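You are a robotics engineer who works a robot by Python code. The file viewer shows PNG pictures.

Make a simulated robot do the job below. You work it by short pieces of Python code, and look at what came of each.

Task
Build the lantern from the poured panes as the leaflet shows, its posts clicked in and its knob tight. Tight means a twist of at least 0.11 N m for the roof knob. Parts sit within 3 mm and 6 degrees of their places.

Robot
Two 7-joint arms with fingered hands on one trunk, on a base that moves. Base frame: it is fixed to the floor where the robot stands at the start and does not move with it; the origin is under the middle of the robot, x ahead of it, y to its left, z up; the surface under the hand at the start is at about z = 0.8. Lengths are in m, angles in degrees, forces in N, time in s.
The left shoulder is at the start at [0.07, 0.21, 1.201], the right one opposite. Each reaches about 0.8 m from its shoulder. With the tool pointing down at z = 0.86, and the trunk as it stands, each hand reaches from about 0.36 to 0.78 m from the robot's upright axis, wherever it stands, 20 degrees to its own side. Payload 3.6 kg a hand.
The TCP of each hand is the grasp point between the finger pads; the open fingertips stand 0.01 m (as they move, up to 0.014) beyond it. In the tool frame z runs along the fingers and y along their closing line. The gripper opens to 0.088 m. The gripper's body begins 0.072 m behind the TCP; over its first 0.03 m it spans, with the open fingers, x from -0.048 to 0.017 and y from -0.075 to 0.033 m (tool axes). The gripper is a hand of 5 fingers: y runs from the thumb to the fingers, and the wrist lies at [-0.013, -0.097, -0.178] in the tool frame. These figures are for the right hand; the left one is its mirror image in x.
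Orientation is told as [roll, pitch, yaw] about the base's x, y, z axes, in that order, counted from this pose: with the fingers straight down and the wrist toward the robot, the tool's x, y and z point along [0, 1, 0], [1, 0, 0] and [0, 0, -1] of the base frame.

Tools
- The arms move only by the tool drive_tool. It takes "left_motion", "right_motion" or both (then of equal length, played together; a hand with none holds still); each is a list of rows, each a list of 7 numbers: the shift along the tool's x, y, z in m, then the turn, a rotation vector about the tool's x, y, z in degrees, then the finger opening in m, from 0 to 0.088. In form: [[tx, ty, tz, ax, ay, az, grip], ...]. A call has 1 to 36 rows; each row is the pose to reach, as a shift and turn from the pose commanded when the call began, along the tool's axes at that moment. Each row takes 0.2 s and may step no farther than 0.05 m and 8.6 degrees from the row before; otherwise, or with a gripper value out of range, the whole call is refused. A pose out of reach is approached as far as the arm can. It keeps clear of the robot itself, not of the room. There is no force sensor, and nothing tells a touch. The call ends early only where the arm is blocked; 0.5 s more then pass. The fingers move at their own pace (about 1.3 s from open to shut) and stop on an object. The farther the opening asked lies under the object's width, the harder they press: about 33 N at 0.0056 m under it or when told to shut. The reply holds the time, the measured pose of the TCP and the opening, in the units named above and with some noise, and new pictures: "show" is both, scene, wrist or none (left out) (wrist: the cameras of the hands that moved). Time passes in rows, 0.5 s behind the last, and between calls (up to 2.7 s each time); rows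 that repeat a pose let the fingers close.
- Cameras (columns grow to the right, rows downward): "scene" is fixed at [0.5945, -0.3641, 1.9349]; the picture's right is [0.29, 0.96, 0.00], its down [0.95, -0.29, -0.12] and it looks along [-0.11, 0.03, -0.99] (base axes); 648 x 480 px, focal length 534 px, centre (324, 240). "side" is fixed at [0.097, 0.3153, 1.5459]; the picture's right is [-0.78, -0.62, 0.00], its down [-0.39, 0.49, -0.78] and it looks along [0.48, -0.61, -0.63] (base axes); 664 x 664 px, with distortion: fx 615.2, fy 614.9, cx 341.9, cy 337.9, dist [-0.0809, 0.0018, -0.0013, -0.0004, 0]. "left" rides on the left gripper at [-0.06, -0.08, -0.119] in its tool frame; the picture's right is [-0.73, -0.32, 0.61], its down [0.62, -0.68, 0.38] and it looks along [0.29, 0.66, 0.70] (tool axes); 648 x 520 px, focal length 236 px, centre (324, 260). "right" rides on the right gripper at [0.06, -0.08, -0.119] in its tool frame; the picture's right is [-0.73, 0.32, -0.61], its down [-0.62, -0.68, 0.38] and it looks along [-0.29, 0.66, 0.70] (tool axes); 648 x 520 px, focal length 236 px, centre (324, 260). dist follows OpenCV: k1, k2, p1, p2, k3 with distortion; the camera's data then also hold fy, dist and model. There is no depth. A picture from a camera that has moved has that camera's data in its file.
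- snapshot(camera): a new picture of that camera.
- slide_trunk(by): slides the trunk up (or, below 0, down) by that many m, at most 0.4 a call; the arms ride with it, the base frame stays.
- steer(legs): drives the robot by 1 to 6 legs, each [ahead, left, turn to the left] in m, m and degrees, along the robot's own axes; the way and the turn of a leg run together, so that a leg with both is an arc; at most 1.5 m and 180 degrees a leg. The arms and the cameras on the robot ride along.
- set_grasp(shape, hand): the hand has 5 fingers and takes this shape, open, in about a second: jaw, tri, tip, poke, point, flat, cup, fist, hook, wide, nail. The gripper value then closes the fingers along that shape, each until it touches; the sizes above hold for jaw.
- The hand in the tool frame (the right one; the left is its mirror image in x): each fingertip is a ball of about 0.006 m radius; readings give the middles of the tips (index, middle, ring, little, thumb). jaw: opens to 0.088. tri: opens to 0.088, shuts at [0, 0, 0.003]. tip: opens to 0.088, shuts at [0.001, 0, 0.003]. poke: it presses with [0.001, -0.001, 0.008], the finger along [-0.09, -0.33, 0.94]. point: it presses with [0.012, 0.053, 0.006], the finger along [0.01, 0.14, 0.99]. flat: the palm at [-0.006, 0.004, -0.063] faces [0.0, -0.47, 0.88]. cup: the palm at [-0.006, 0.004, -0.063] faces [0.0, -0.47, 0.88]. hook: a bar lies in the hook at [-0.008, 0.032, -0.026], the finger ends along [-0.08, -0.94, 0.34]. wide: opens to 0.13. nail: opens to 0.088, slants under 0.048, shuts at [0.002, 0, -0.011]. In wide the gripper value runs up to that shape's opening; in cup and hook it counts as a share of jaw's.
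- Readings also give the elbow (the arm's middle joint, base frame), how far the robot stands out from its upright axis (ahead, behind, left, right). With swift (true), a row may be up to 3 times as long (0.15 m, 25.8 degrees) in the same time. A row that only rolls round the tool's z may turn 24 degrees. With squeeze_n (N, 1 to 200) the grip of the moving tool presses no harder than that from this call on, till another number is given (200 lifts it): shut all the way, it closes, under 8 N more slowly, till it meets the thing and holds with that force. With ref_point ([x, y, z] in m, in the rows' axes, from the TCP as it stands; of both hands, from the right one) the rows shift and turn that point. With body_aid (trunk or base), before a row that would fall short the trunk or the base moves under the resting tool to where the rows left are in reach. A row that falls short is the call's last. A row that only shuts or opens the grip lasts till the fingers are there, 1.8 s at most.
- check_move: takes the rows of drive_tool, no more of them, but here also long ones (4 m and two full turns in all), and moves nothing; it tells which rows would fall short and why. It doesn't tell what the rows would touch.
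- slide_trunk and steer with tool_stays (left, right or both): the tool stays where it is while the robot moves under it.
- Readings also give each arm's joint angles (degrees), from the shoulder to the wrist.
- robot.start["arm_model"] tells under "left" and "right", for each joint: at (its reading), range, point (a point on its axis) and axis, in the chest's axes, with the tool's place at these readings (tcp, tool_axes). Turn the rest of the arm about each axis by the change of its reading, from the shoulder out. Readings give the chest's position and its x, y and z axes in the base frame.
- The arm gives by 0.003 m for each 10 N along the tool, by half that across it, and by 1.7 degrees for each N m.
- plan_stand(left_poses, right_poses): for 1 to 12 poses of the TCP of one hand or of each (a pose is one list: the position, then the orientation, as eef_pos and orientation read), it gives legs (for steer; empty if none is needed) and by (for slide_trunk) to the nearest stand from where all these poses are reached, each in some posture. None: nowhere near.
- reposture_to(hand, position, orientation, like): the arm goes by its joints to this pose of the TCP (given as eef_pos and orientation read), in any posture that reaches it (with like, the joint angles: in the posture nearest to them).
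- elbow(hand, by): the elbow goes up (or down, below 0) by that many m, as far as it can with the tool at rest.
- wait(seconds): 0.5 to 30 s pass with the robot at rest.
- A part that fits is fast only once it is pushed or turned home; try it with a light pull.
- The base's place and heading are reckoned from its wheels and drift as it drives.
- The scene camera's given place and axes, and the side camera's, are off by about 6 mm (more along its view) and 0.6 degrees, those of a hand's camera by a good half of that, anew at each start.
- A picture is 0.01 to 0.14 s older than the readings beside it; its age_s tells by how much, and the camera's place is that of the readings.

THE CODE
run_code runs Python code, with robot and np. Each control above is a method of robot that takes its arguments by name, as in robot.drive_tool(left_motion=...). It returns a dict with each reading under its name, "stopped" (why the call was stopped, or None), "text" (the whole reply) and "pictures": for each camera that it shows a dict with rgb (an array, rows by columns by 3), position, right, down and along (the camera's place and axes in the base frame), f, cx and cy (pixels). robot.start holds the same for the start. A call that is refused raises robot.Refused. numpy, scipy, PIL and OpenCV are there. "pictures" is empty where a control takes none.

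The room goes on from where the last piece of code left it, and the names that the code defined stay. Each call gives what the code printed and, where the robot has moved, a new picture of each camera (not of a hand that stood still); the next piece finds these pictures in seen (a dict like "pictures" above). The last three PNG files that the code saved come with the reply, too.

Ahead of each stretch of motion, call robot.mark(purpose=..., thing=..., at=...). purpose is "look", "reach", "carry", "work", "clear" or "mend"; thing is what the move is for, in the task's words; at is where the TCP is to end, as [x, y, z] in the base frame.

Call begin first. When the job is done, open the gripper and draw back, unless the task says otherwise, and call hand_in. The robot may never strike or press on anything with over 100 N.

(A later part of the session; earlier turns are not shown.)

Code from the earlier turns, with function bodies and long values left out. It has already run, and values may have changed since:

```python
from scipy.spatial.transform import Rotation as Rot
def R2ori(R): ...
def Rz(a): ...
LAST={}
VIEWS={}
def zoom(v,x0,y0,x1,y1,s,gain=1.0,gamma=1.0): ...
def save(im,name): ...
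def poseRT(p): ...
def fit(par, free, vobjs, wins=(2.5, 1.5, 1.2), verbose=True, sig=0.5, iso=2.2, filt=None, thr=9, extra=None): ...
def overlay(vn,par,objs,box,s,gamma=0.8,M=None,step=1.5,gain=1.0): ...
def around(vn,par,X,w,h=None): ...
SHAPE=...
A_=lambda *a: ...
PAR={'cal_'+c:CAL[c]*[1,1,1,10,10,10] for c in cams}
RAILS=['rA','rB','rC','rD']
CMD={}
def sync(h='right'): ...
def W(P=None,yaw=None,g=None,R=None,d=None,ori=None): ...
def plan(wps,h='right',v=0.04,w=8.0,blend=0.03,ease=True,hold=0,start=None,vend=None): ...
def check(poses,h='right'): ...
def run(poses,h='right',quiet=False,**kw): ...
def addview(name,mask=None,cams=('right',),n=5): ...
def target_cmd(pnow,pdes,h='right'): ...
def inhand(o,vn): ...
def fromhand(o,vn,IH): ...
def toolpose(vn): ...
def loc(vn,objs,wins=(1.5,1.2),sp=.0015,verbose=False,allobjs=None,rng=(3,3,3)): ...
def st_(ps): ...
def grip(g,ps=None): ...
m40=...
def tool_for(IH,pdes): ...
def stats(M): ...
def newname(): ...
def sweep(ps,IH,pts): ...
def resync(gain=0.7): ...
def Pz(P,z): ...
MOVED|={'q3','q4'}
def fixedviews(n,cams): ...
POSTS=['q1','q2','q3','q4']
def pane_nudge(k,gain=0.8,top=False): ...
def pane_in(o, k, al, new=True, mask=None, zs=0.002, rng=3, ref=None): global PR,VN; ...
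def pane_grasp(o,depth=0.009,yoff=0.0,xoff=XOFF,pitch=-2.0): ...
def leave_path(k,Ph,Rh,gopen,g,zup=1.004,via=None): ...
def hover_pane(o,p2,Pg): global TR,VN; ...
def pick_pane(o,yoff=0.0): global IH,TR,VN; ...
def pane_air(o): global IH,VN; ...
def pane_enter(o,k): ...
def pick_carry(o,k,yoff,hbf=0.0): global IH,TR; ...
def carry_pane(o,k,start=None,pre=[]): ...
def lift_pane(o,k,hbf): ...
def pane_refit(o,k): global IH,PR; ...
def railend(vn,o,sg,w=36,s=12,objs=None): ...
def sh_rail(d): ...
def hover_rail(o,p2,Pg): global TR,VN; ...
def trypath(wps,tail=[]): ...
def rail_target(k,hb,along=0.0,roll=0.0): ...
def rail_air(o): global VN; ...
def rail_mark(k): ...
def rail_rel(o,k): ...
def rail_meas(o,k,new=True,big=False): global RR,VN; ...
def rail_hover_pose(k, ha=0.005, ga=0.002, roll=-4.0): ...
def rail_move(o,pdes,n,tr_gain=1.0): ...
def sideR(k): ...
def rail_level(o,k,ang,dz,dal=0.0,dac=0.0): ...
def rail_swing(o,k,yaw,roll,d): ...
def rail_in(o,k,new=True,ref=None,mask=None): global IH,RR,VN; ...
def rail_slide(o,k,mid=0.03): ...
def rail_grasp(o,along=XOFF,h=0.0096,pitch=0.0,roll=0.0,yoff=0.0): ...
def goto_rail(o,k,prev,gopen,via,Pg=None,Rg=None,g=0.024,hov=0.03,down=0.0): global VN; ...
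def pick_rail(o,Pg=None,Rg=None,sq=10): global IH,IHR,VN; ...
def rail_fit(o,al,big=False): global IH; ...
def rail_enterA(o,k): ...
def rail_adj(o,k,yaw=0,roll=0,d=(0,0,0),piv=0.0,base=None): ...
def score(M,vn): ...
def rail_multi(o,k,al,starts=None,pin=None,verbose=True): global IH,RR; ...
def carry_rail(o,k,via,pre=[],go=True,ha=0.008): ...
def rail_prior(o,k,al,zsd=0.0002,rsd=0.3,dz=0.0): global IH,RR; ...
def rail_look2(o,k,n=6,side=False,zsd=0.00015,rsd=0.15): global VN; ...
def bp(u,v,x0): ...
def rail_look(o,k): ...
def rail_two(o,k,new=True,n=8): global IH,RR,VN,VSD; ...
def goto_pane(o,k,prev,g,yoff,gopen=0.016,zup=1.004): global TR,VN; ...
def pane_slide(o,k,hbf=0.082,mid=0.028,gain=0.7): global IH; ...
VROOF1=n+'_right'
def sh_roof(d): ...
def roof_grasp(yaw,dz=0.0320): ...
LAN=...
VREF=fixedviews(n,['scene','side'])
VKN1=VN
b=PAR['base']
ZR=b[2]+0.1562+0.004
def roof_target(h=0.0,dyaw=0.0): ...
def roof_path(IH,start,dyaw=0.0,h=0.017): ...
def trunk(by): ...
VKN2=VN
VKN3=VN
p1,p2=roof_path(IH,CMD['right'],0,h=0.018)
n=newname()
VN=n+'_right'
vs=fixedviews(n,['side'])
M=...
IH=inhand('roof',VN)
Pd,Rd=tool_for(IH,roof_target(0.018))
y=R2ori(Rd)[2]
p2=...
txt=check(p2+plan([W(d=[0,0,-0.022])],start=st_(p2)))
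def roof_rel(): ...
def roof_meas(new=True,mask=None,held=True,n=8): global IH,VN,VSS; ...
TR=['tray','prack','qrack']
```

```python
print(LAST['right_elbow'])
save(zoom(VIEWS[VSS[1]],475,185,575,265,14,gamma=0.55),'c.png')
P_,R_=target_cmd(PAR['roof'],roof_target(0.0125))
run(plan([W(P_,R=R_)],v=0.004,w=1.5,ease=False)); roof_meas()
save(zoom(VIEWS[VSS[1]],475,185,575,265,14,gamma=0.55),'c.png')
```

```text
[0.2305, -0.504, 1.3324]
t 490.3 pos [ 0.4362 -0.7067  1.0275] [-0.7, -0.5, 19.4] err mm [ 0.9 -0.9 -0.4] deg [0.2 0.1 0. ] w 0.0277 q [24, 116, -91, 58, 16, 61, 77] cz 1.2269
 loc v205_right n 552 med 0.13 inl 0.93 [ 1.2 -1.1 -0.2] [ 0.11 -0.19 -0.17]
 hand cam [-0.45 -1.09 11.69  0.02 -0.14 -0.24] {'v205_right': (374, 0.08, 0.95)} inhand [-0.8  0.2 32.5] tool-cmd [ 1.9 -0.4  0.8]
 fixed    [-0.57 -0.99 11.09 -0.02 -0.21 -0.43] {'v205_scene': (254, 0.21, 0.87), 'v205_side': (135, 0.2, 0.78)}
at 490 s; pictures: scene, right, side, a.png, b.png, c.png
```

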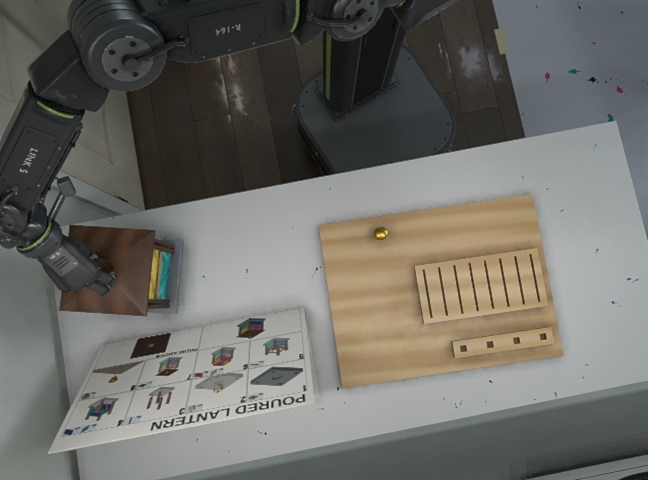

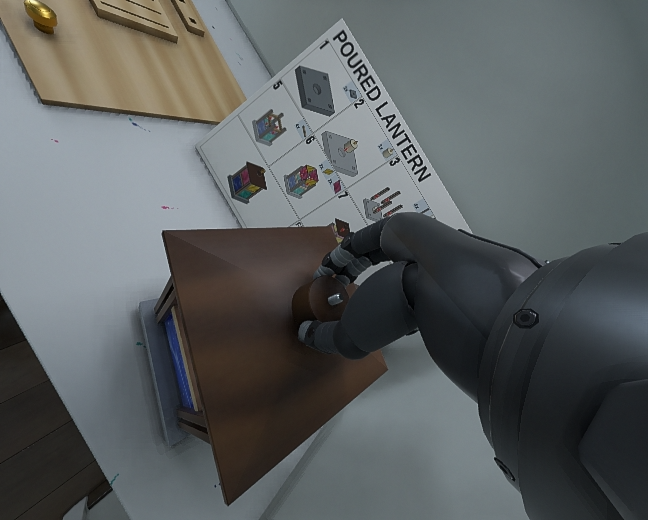

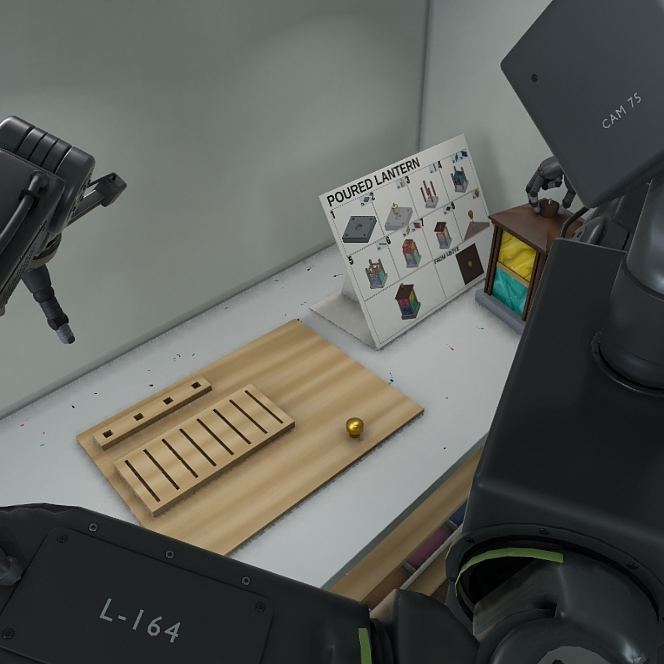

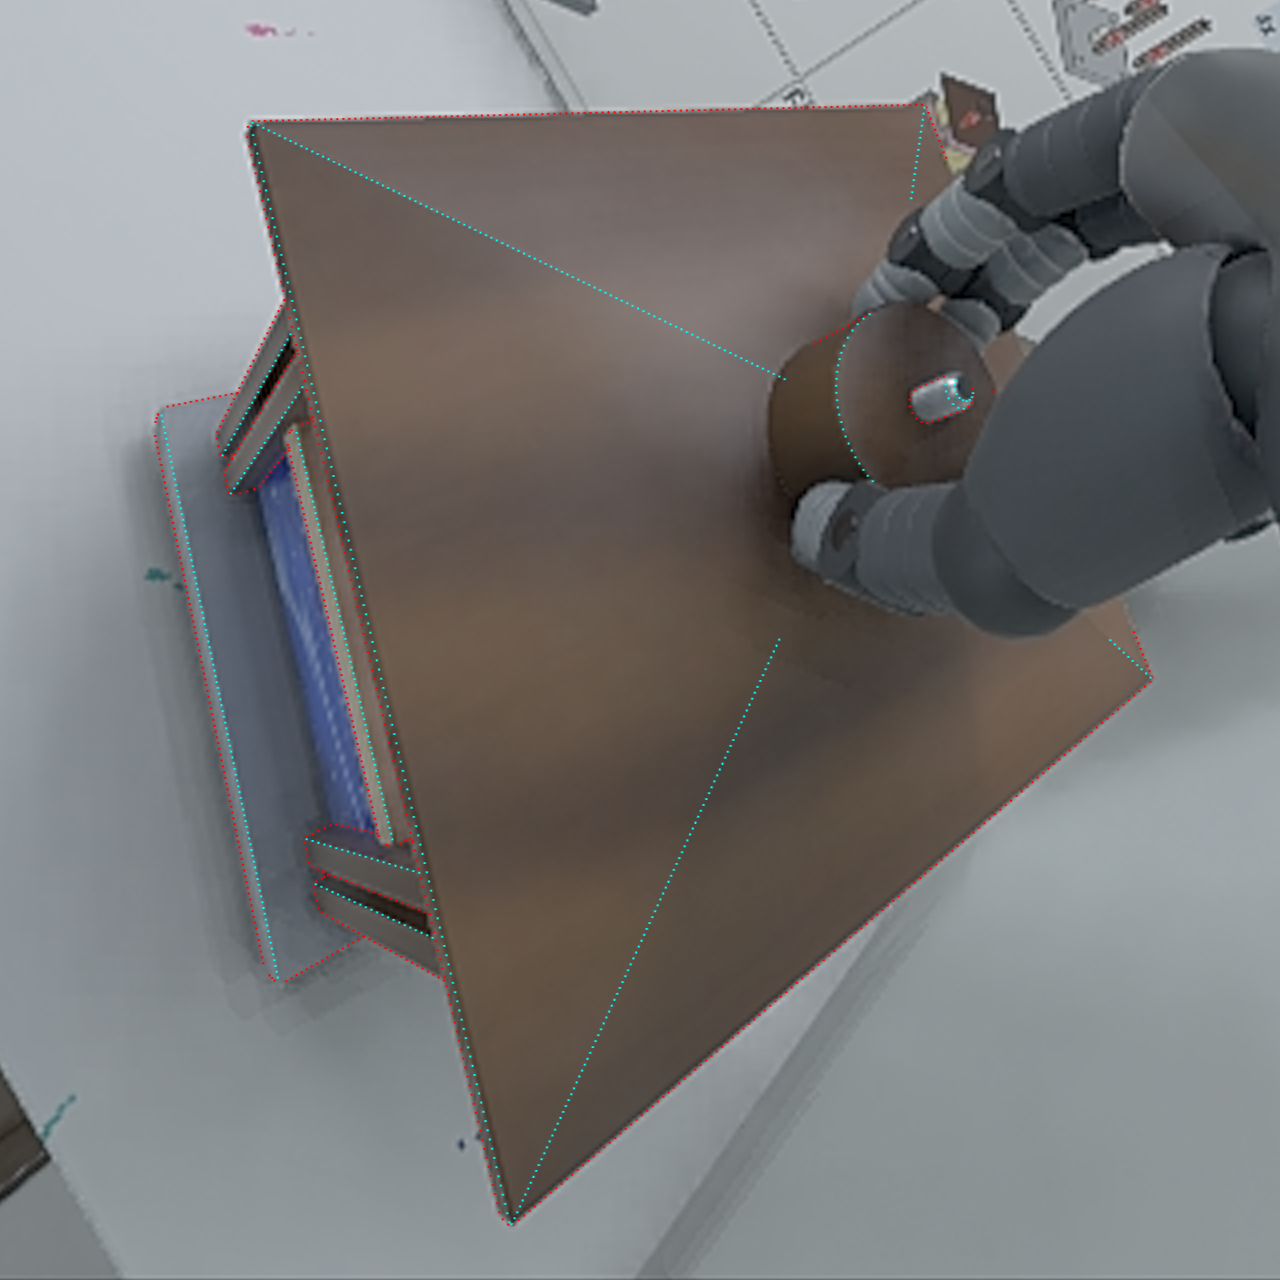

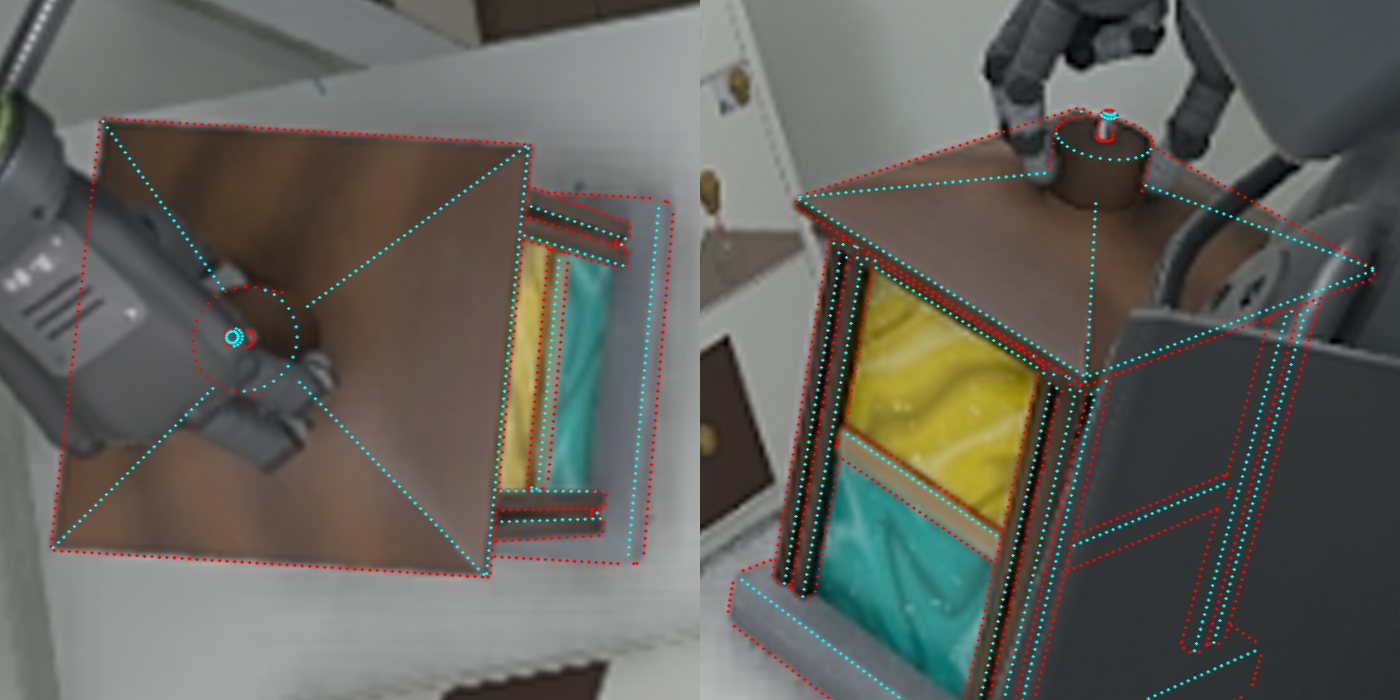

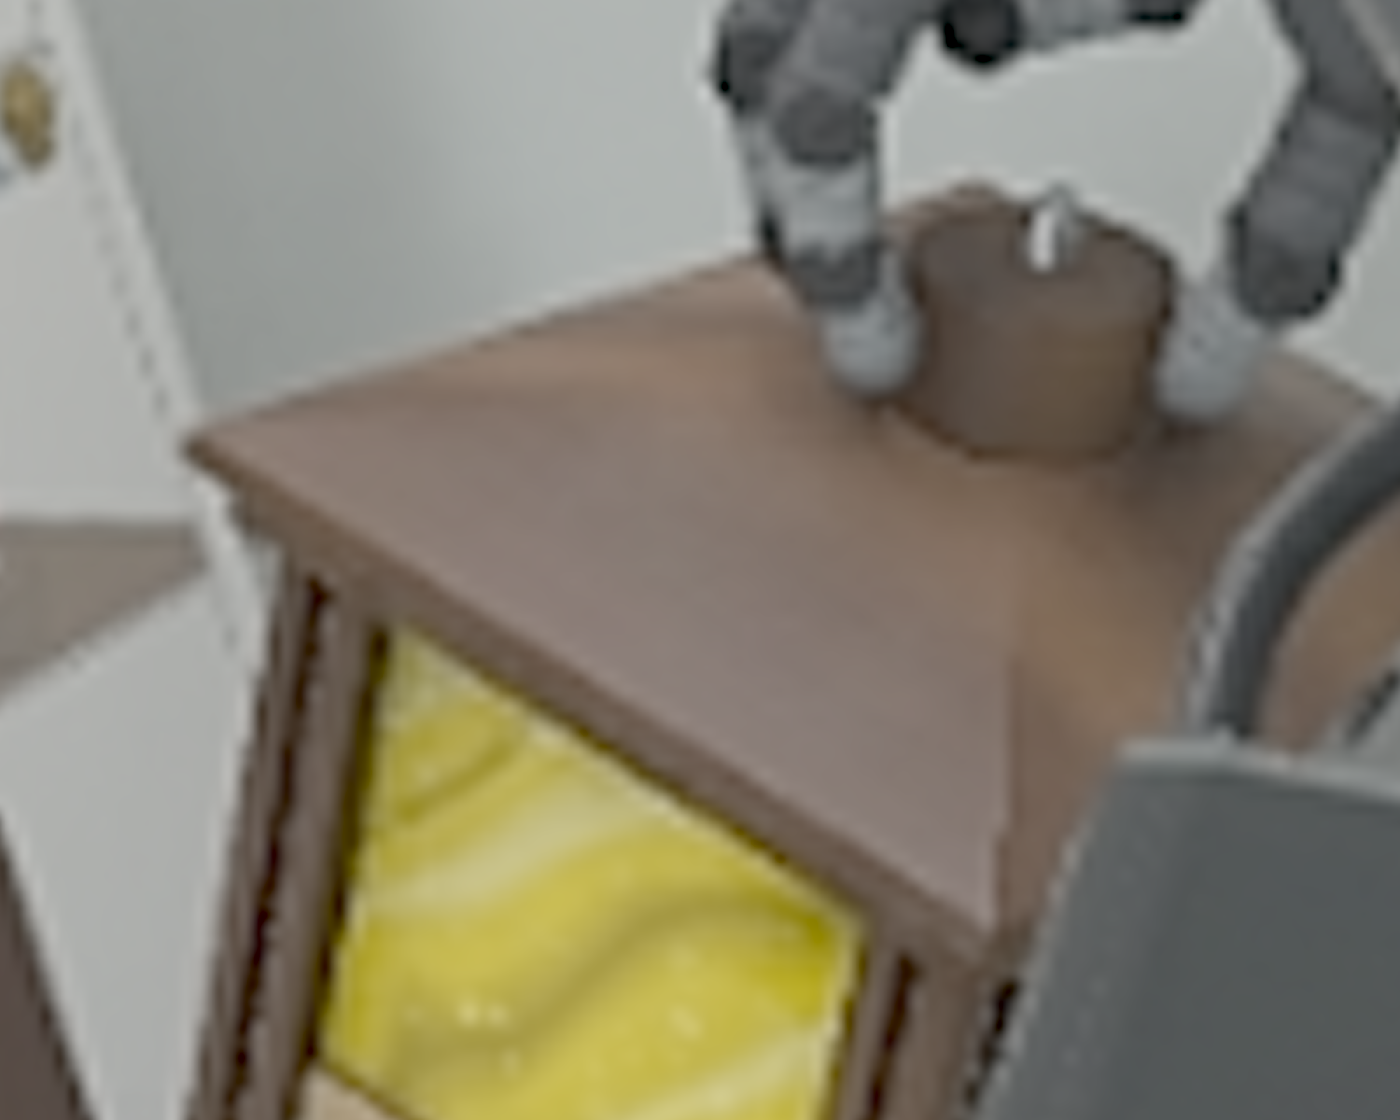

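```python
import inspect
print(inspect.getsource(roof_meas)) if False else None
try:
    r=roof_meas()
    print(r)
except Exception as e:
    import traceback; traceback.print_exc()
print(CMD['right'])
print(LAST.keys() if hasattr(LAST,'keys') else LAST)
print(b, ZR)
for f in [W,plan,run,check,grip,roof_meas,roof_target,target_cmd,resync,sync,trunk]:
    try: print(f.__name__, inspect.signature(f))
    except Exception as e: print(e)
```

```text
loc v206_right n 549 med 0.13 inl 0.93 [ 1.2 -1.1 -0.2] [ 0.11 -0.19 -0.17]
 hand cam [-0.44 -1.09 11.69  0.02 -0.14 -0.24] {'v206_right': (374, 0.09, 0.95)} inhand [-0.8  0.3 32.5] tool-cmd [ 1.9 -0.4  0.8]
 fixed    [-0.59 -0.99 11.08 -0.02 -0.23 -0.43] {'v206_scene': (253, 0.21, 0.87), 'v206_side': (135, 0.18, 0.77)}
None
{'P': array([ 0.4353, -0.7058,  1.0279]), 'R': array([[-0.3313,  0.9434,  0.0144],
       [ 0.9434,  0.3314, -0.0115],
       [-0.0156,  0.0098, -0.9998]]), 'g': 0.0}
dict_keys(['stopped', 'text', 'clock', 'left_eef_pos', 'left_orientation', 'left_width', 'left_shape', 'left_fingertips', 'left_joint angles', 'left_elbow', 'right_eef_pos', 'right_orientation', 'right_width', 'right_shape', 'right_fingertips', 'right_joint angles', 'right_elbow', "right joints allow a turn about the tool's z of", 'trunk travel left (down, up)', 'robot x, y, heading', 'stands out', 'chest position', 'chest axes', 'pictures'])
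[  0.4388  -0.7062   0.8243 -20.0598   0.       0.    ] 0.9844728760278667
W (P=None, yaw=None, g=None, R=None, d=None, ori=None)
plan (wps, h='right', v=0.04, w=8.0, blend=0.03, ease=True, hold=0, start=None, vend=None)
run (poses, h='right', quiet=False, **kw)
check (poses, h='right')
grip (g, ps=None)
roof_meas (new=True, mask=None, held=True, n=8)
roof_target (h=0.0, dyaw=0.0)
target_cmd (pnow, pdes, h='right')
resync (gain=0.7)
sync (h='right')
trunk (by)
at 490 s; pictures: a.png, b.png
```

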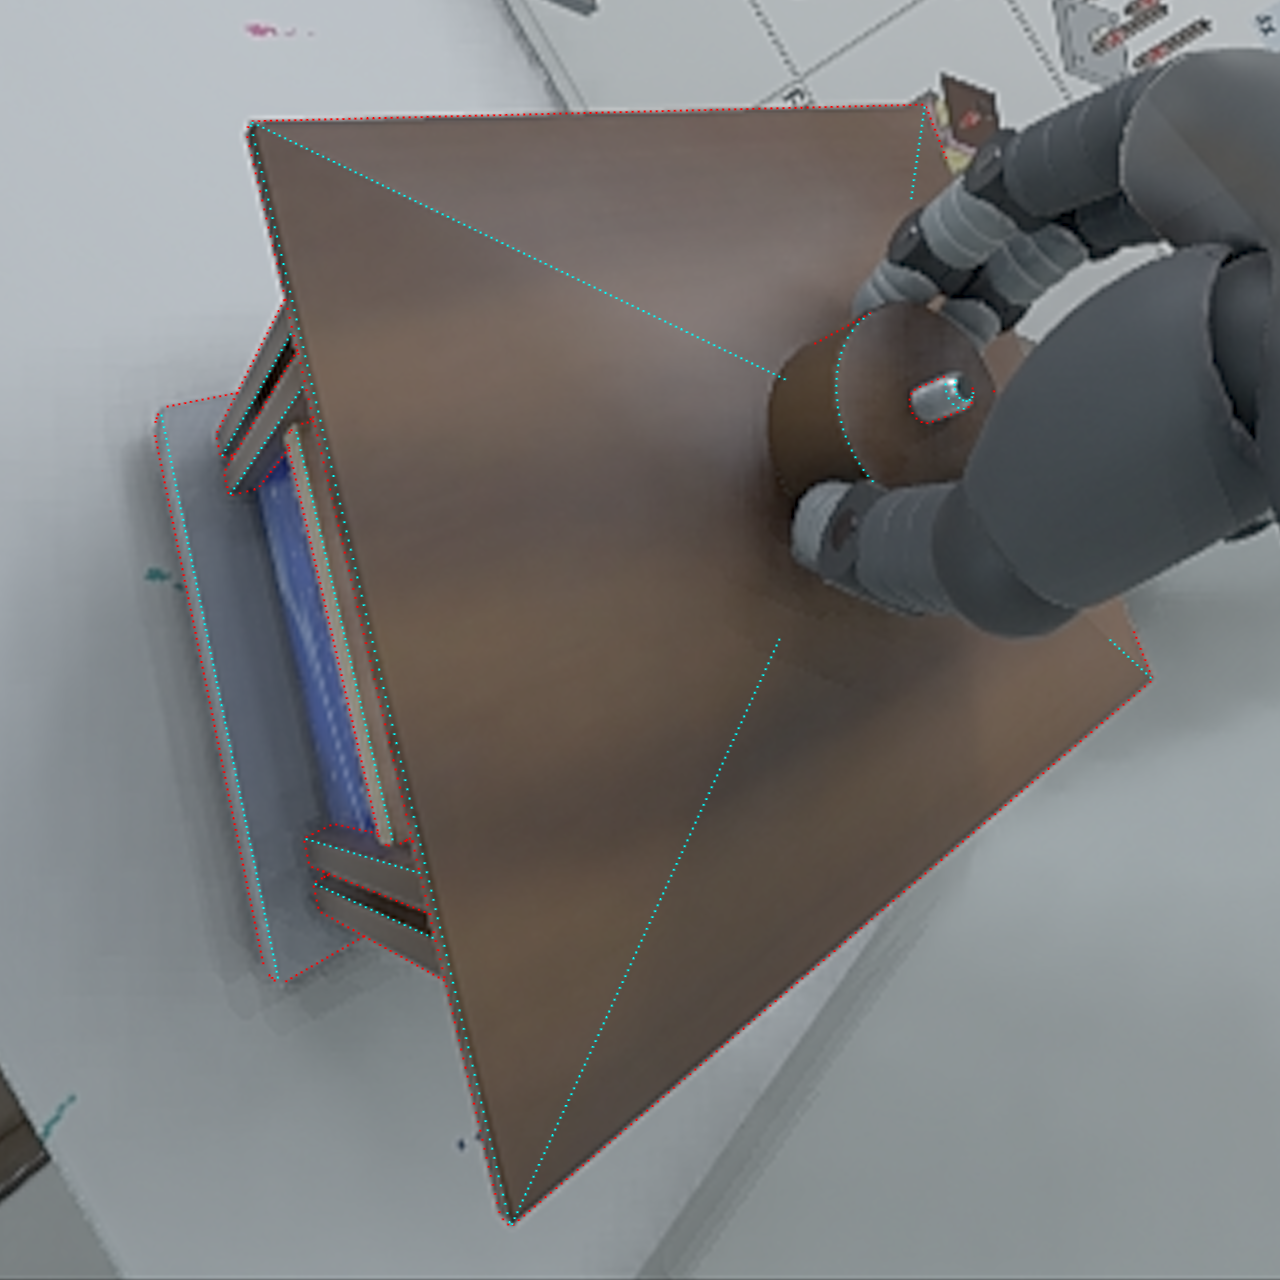

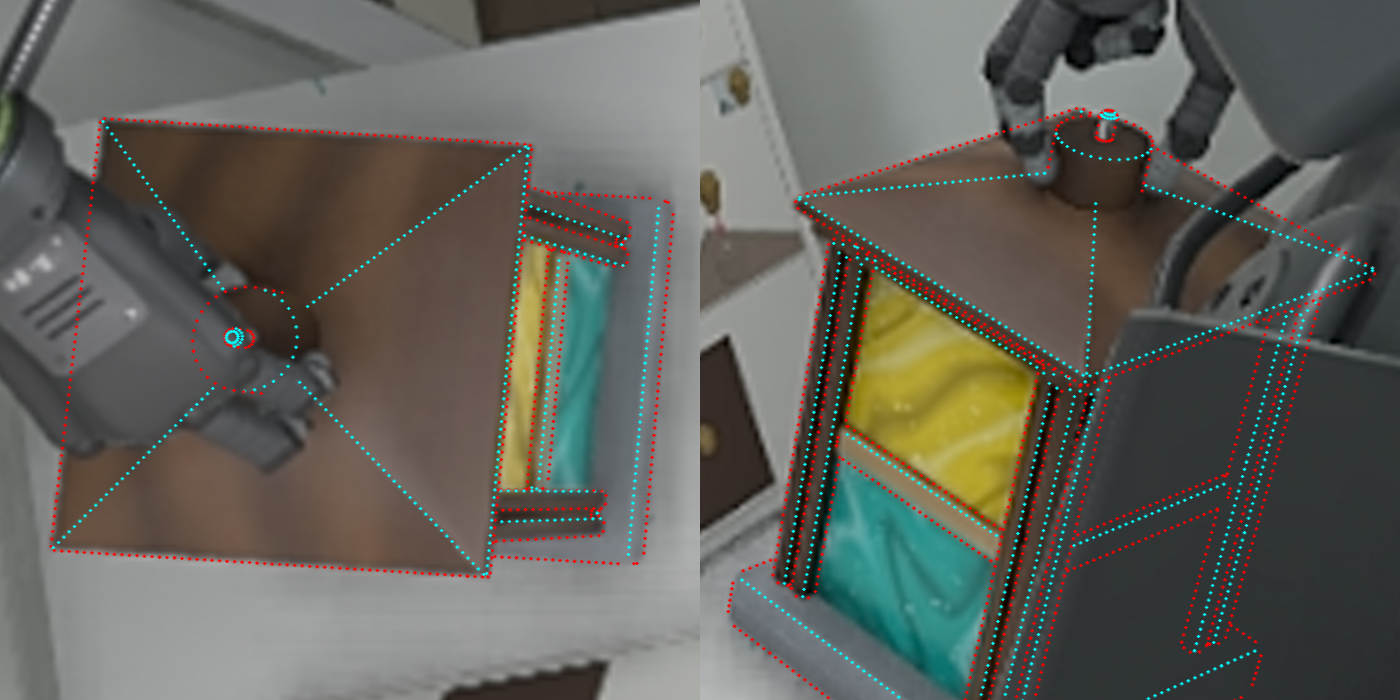

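```python
c=CMD['right']
dl=Rz(b[3])@np.array([0.0005,0.0010,0]) if Rz(b[3]).shape==(3,3) else None
print(dl)
P0=c['P'].copy(); R0=c['R'].copy()
R1=Rz(0.25)@R0
robot.mark(purpose='carry',thing='roof',at=[float(x) for x in P0+dl+[0,0,-0.0118]])
ps=plan([W(P=P0+dl+[0,0,-0.0012],R=R1,g=0),W(P=P0+dl+[0,0,-0.0075],R=R1,g=0)],v=0.003,blend=0.0005)
print(len(ps)); check(ps)
run(ps)
roof_meas()
```

```text
[0.0008 0.0008 0.    ]
5
t 491.6 pos [ 0.4372 -0.7049  1.0197] [-0.6, -0.5, 19.9] err mm [ 1.1  0.2 -0.7] deg [-0.5 -0.6 19.6] w 0.0277 q [24, 115, -91, 57, 16, 61, 77] cz 1.2269
 loc v207_right n 466 med 0.14 inl 0.94 [ 2.3 -1.  -1.3] [-0.01 -0.22 -0.08]
 hand cam [-0.14 -0.56  5.18  0.17  0.13  0.2 ] {'v207_right': (369, 0.08, 0.96)} inhand [-0.7  0.3 32.5] tool-cmd [ 1.6 -0.9  1.7]
 fixed    [-0.44 -0.81  3.13  0.28  0.    0.08] {'v207_scene': (241, 0.18, 0.94), 'v207_side': (133, 0.23, 0.8)}
at 492 s; pictures: scene, right, side, a.png, b.png
```

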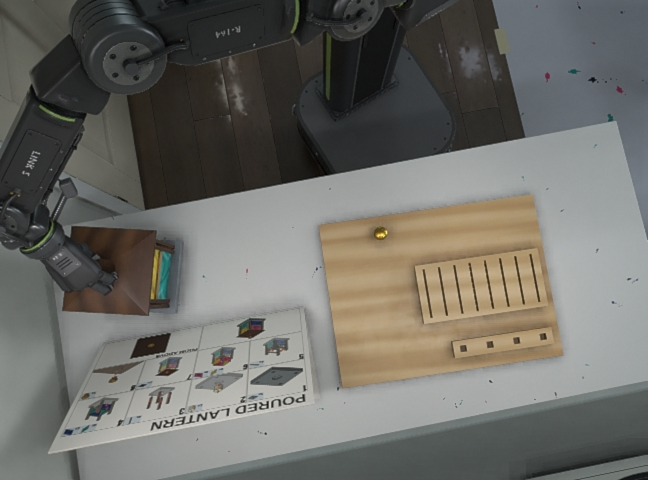

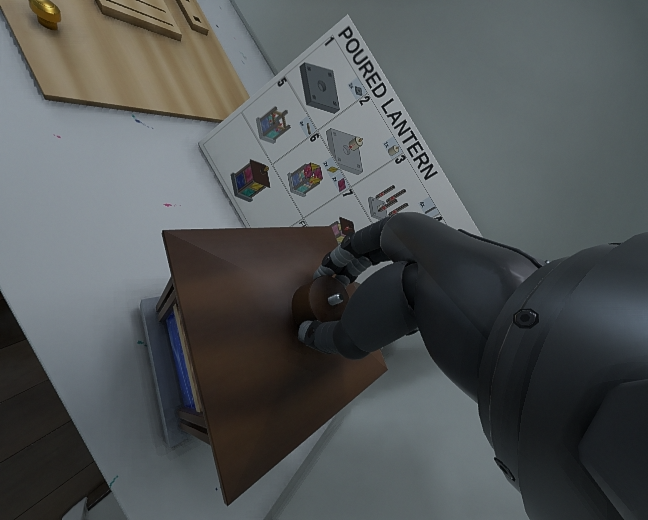

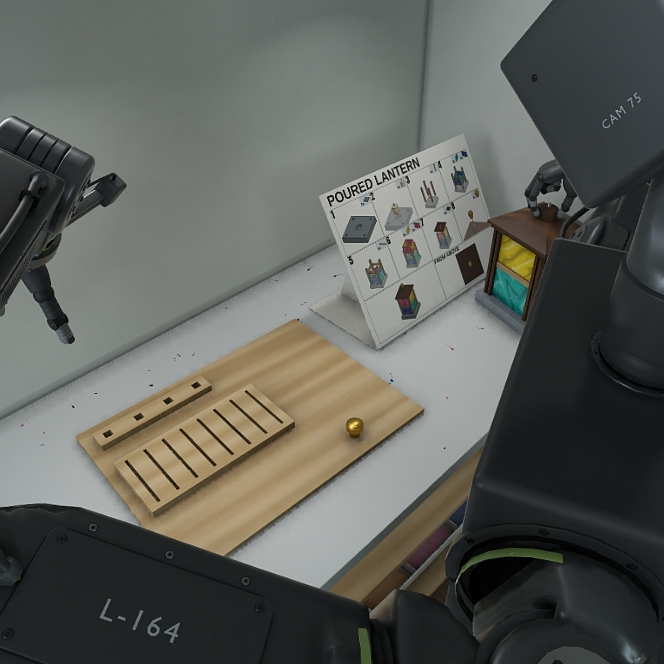

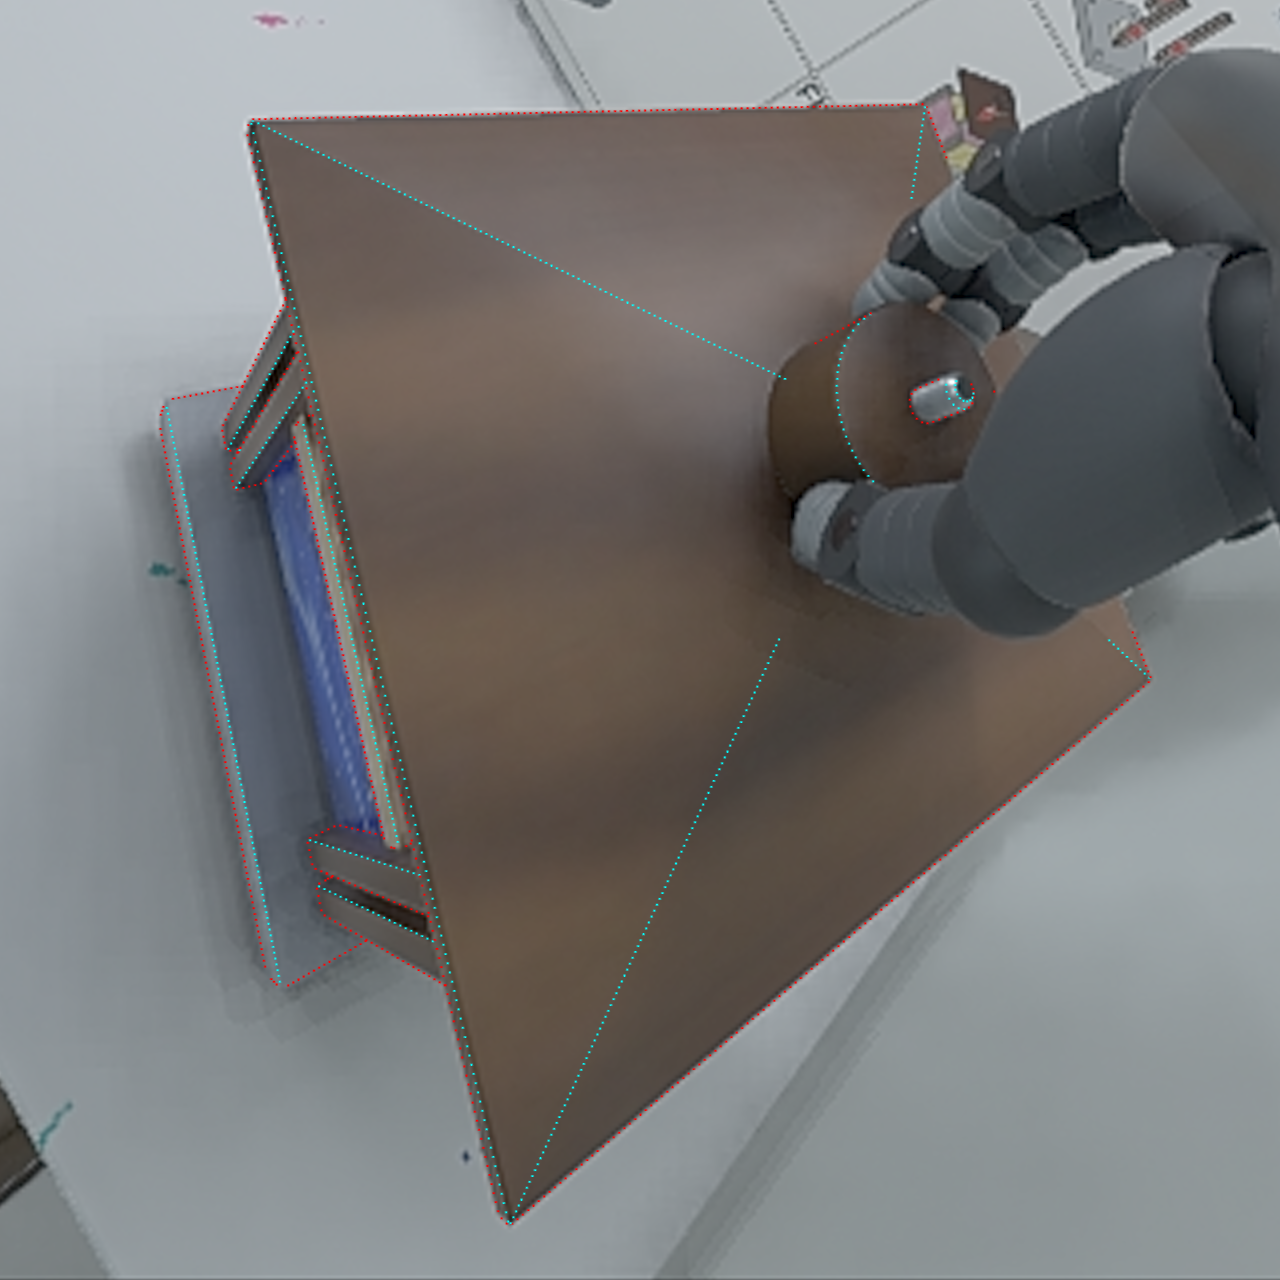

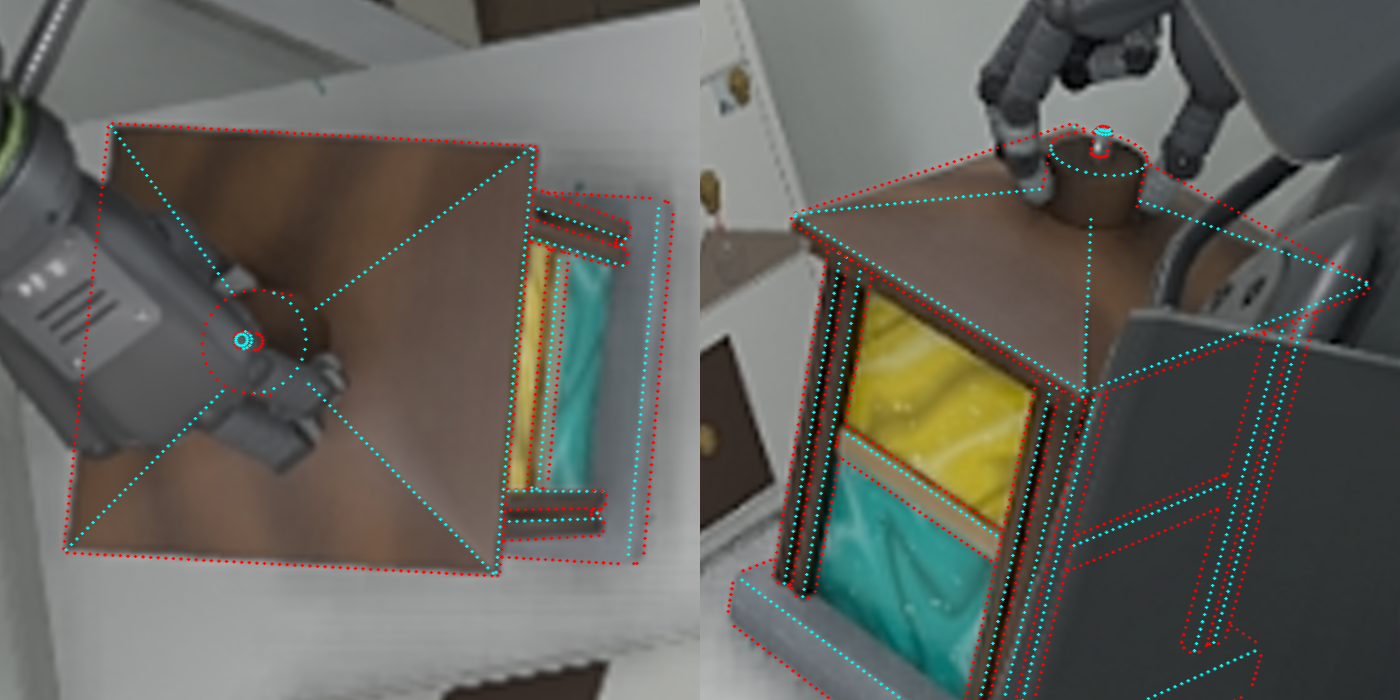

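```python
c=CMD['right']
P0=c['P'].copy()
dl=Rz(b[3])@np.array([0.0002,0.0004,0])
ps=plan([W(P=P0+dl+[0,0,-0.0052],g=0)],v=0.003,blend=0.0005)
print(len(ps)); check(ps)
run(ps)
roof_meas()
```

```text
4
t 492.5 pos [ 0.436  -0.7058  1.0181] [-0.7, -0.6, 19.8] err mm [-0.4 -1.   2.9] deg [-0.6 -0.7 19.5] w 0.0277 q [25, 115, -92, 57, 16, 61, 76] cz 1.227
 loc v208_right n 384 med 0.13 inl 0.95 [1.1 0.4 0.1] [ 0.09 -0.08 -0.08]
 hand cam [-0.64 -0.39  1.08  0.06  0.11  0.17] {'v208_right': (369, 0.09, 0.96)} inhand [-0.9  0.2 32. ] tool-cmd [ 0.8 -0.6  2.4]
 fixed    [-0.71 -0.42  1.02  0.01  0.06  0.02] {'v208_scene': (245, 0.16, 0.9), 'v208_side': (137, 0.24, 0.77)}
at 493 s; pictures: scene, side, a.png, b.png
```

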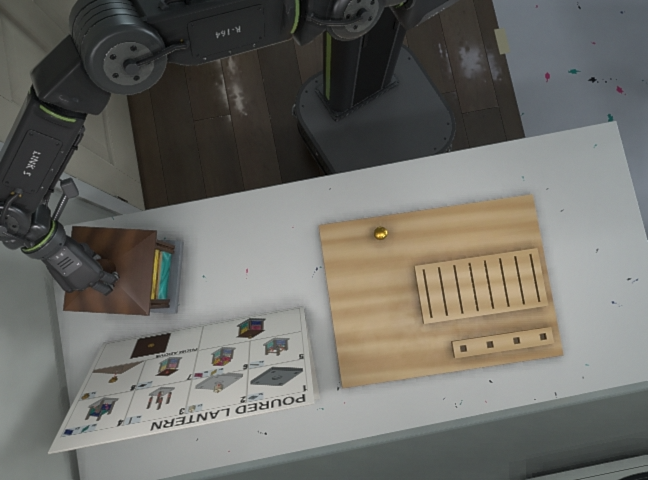

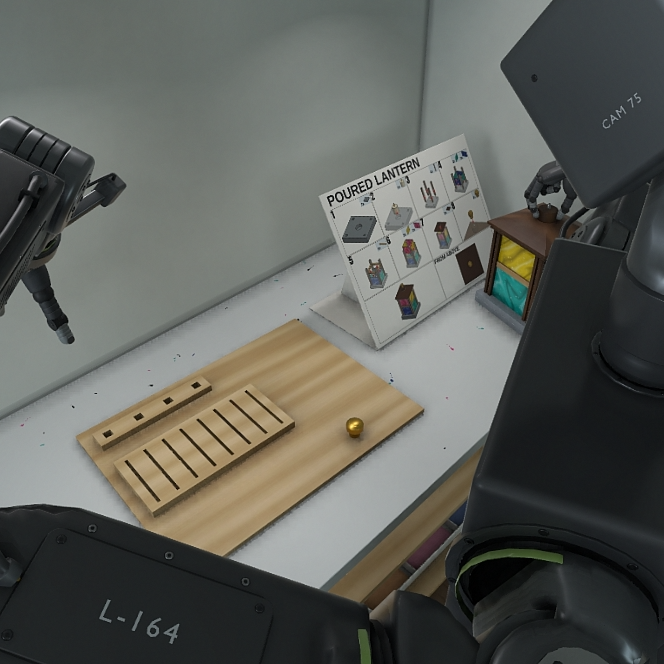

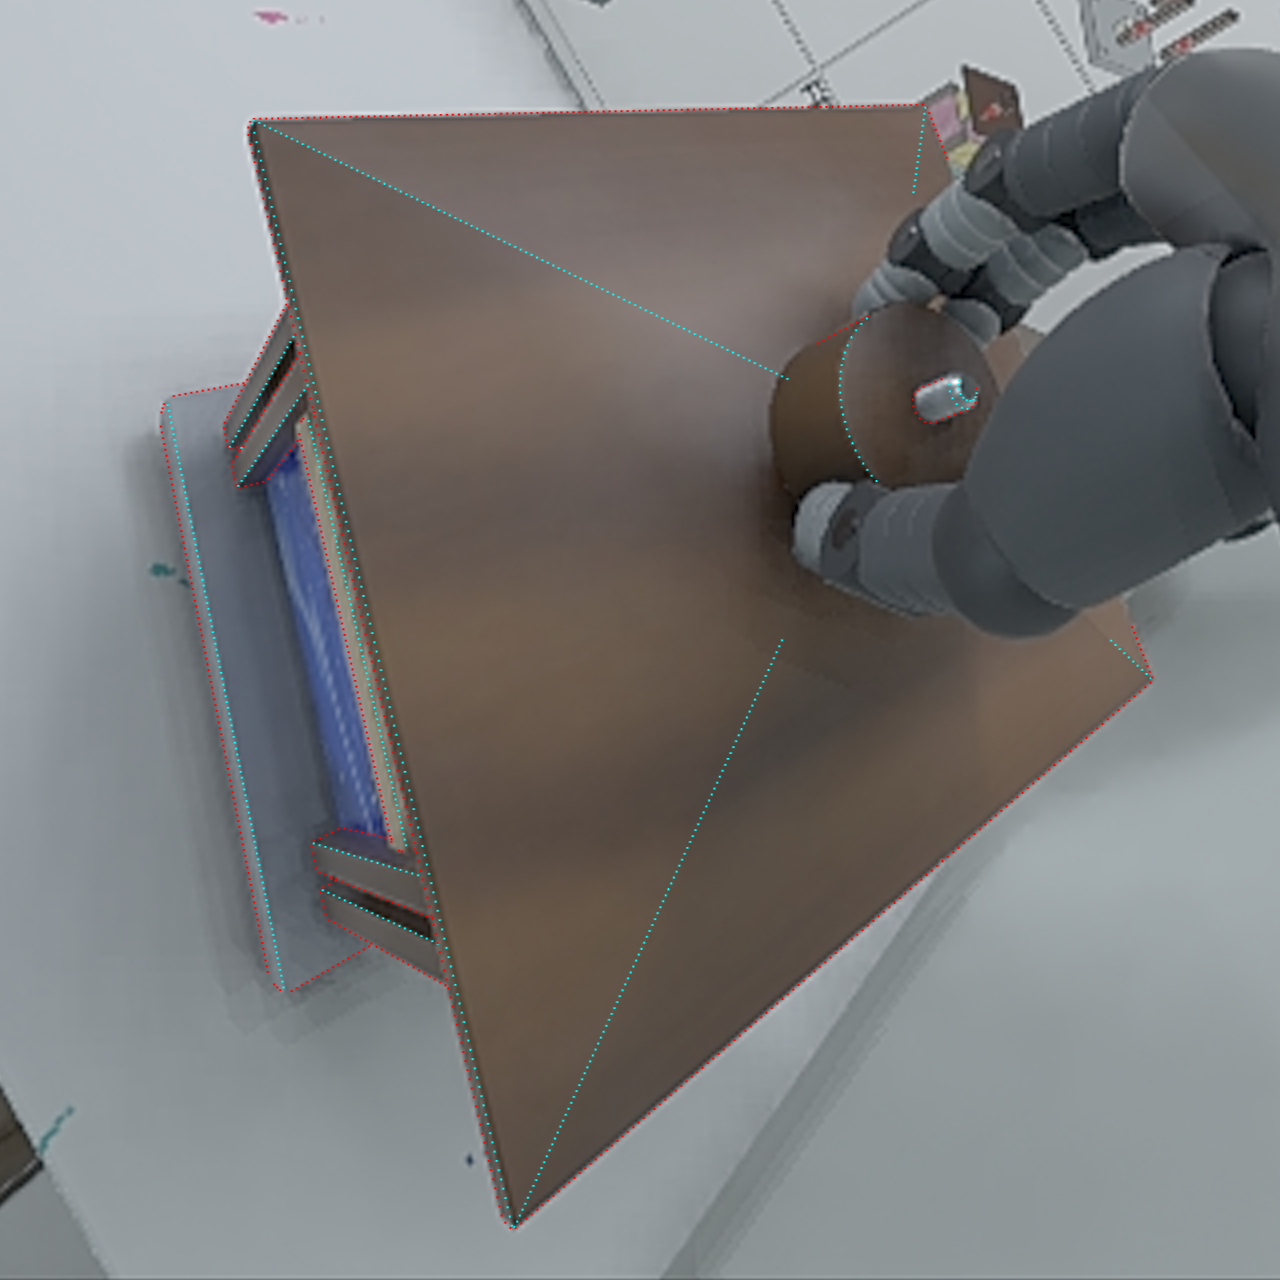

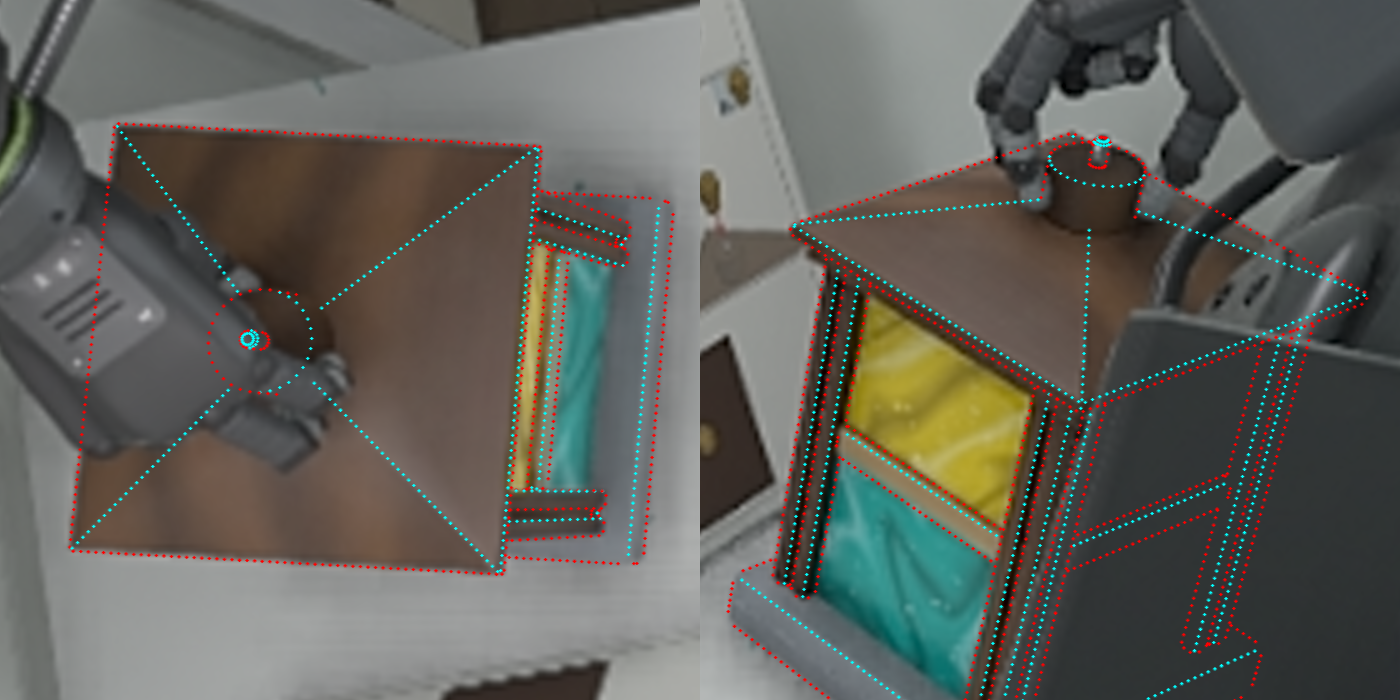

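```python
from PIL import Image
Xk=np.array([0.498,-0.212,0.822])
ims=[]
for vn in [VROOF1,VKN1,VKN2,VKN3,'v203_right']:
    try:
        im=around(vn,PAR,Xk,30,30)
        print(vn,type(im), getattr(im,'size',None) if not isinstance(im,np.ndarray) else im.shape)
    except Exception as e:
        print(vn,e)
print(VIEWS[VKN1].keys())
print(list(PAR.keys())[:80])
print(SHAPE['roof'](PAR['d_roof'])[1][0], [ (k,np.array(v).shape) for k,v in SHAPE['roof'](PAR['d_roof'])])
```

```text
v192_right <class 'tuple'> None
v200_right <class 'tuple'> None
v201_right <class 'tuple'> None
v202_right <class 'tuple'> None
v203_right <class 'tuple'> None
dict_keys(['position', 'right', 'down', 'along', 'f', 'cx', 'cy', 'age_s', 'rgb', 'f32', 'cam', 'name', 'tcp', 'ori', 'mask', 'gx', 'gy'])
['cal_scene', 'cal_side', 'cal_left', 'cal_right', 'tray', 'd_tray', 'base', 'd_base', 'roof', 'd_roof', 'd_pane', 'd_post', 'd_rail', 'candle', 'd_candle', 'p1', 'p2', 'p3', 'p4', 'p5', 'p6', 'p7', 'p8', 'q1', 'q2', 'q3', 'q4', 'rA', 'rB', 'rC', 'rD', 'prack', 'd_prack', 'qrack', 'd_qrack', 'v_s0_right', 'v_s0_left', 'v_v1_right', 'v_v1_left', 'v_v2_right', 'v_v3_right', 'v_v4_right', 'v_v5_right', 'v_v6_right', 'v_v7_right', 'v_v8_right', 'v_v9_right', 'v_v10_right', 'v_v11_right', 'v_v12_right', 'v_v12_left', 'v_v12_side', 'v_v13_right', 'v_v13_side', 'v_v13_scene', 'v_v15_right', 'v_v15_scene', 'v_v15_side', 'v_v16_right', 'v_v16_scene', 'v_v16_side', 'v_v17_right', 'v_v17_scene', 'v_v17_side', 'v_v18_right', 'v_v18_scene', 'v_v18_side', 'v_v19_right', 'v_v19_scene', 'v_v19_side', 'v_v20_right', 'v_v21_right', 'v_v22_side', 'v_v22_scene', 'v_v23_right', 'v_v23_scene', 'v_v23_side', 'v_v24_right', 'v_v24_side', 'v_v25_right']
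round [('solid', (12, 3)), ('round', (64, 3)), ('round', (48, 3))]
at 493 s; pictures: none, as the robot has not moved
```

```python
def toim(z):
    return z if isinstance(z,Image.Image) else Image.fromarray(np.asarray(z).astype(np.uint8))
vs=[VROOF1,VKN1,VKN2,VKN3,'v203_right','v198_side']
sheet=Image.new('RGB',(1500,1000))
for i,vn in enumerate(vs):
    bx=around(vn,PAR,Xk,50,50)
    print(vn,bx, np.round(VIEWS[vn]['position'],3), np.linalg.norm(np.array(VIEWS[vn]['position'])-Xk).round(3))
    z=toim(zoom(VIEWS[vn],*bx,10,gamma=0.7)).resize((500,500))
    sheet.paste(z,((i%3)*500,(i//3)*500))
sheet.save('a.png')
```

```text
v192_right (-17, 297, 33, 347) [ 0.56  -0.229  1.006] 0.195
v200_right (75, 338, 125, 388) [ 0.506 -0.231  1.008] 0.187
v201_right (72, 333, 122, 383) [ 0.504 -0.231  0.982] 0.161
v202_right (72, 329, 122, 379) [ 0.505 -0.231  0.971] 0.151
v203_right (90, 321, 140, 371) [ 0.496 -0.238  1.034] 0.214
v198_side (330, 402, 380, 452) [0.097 0.315 1.546] 0.981
at 493 s; pictures: a.png
```

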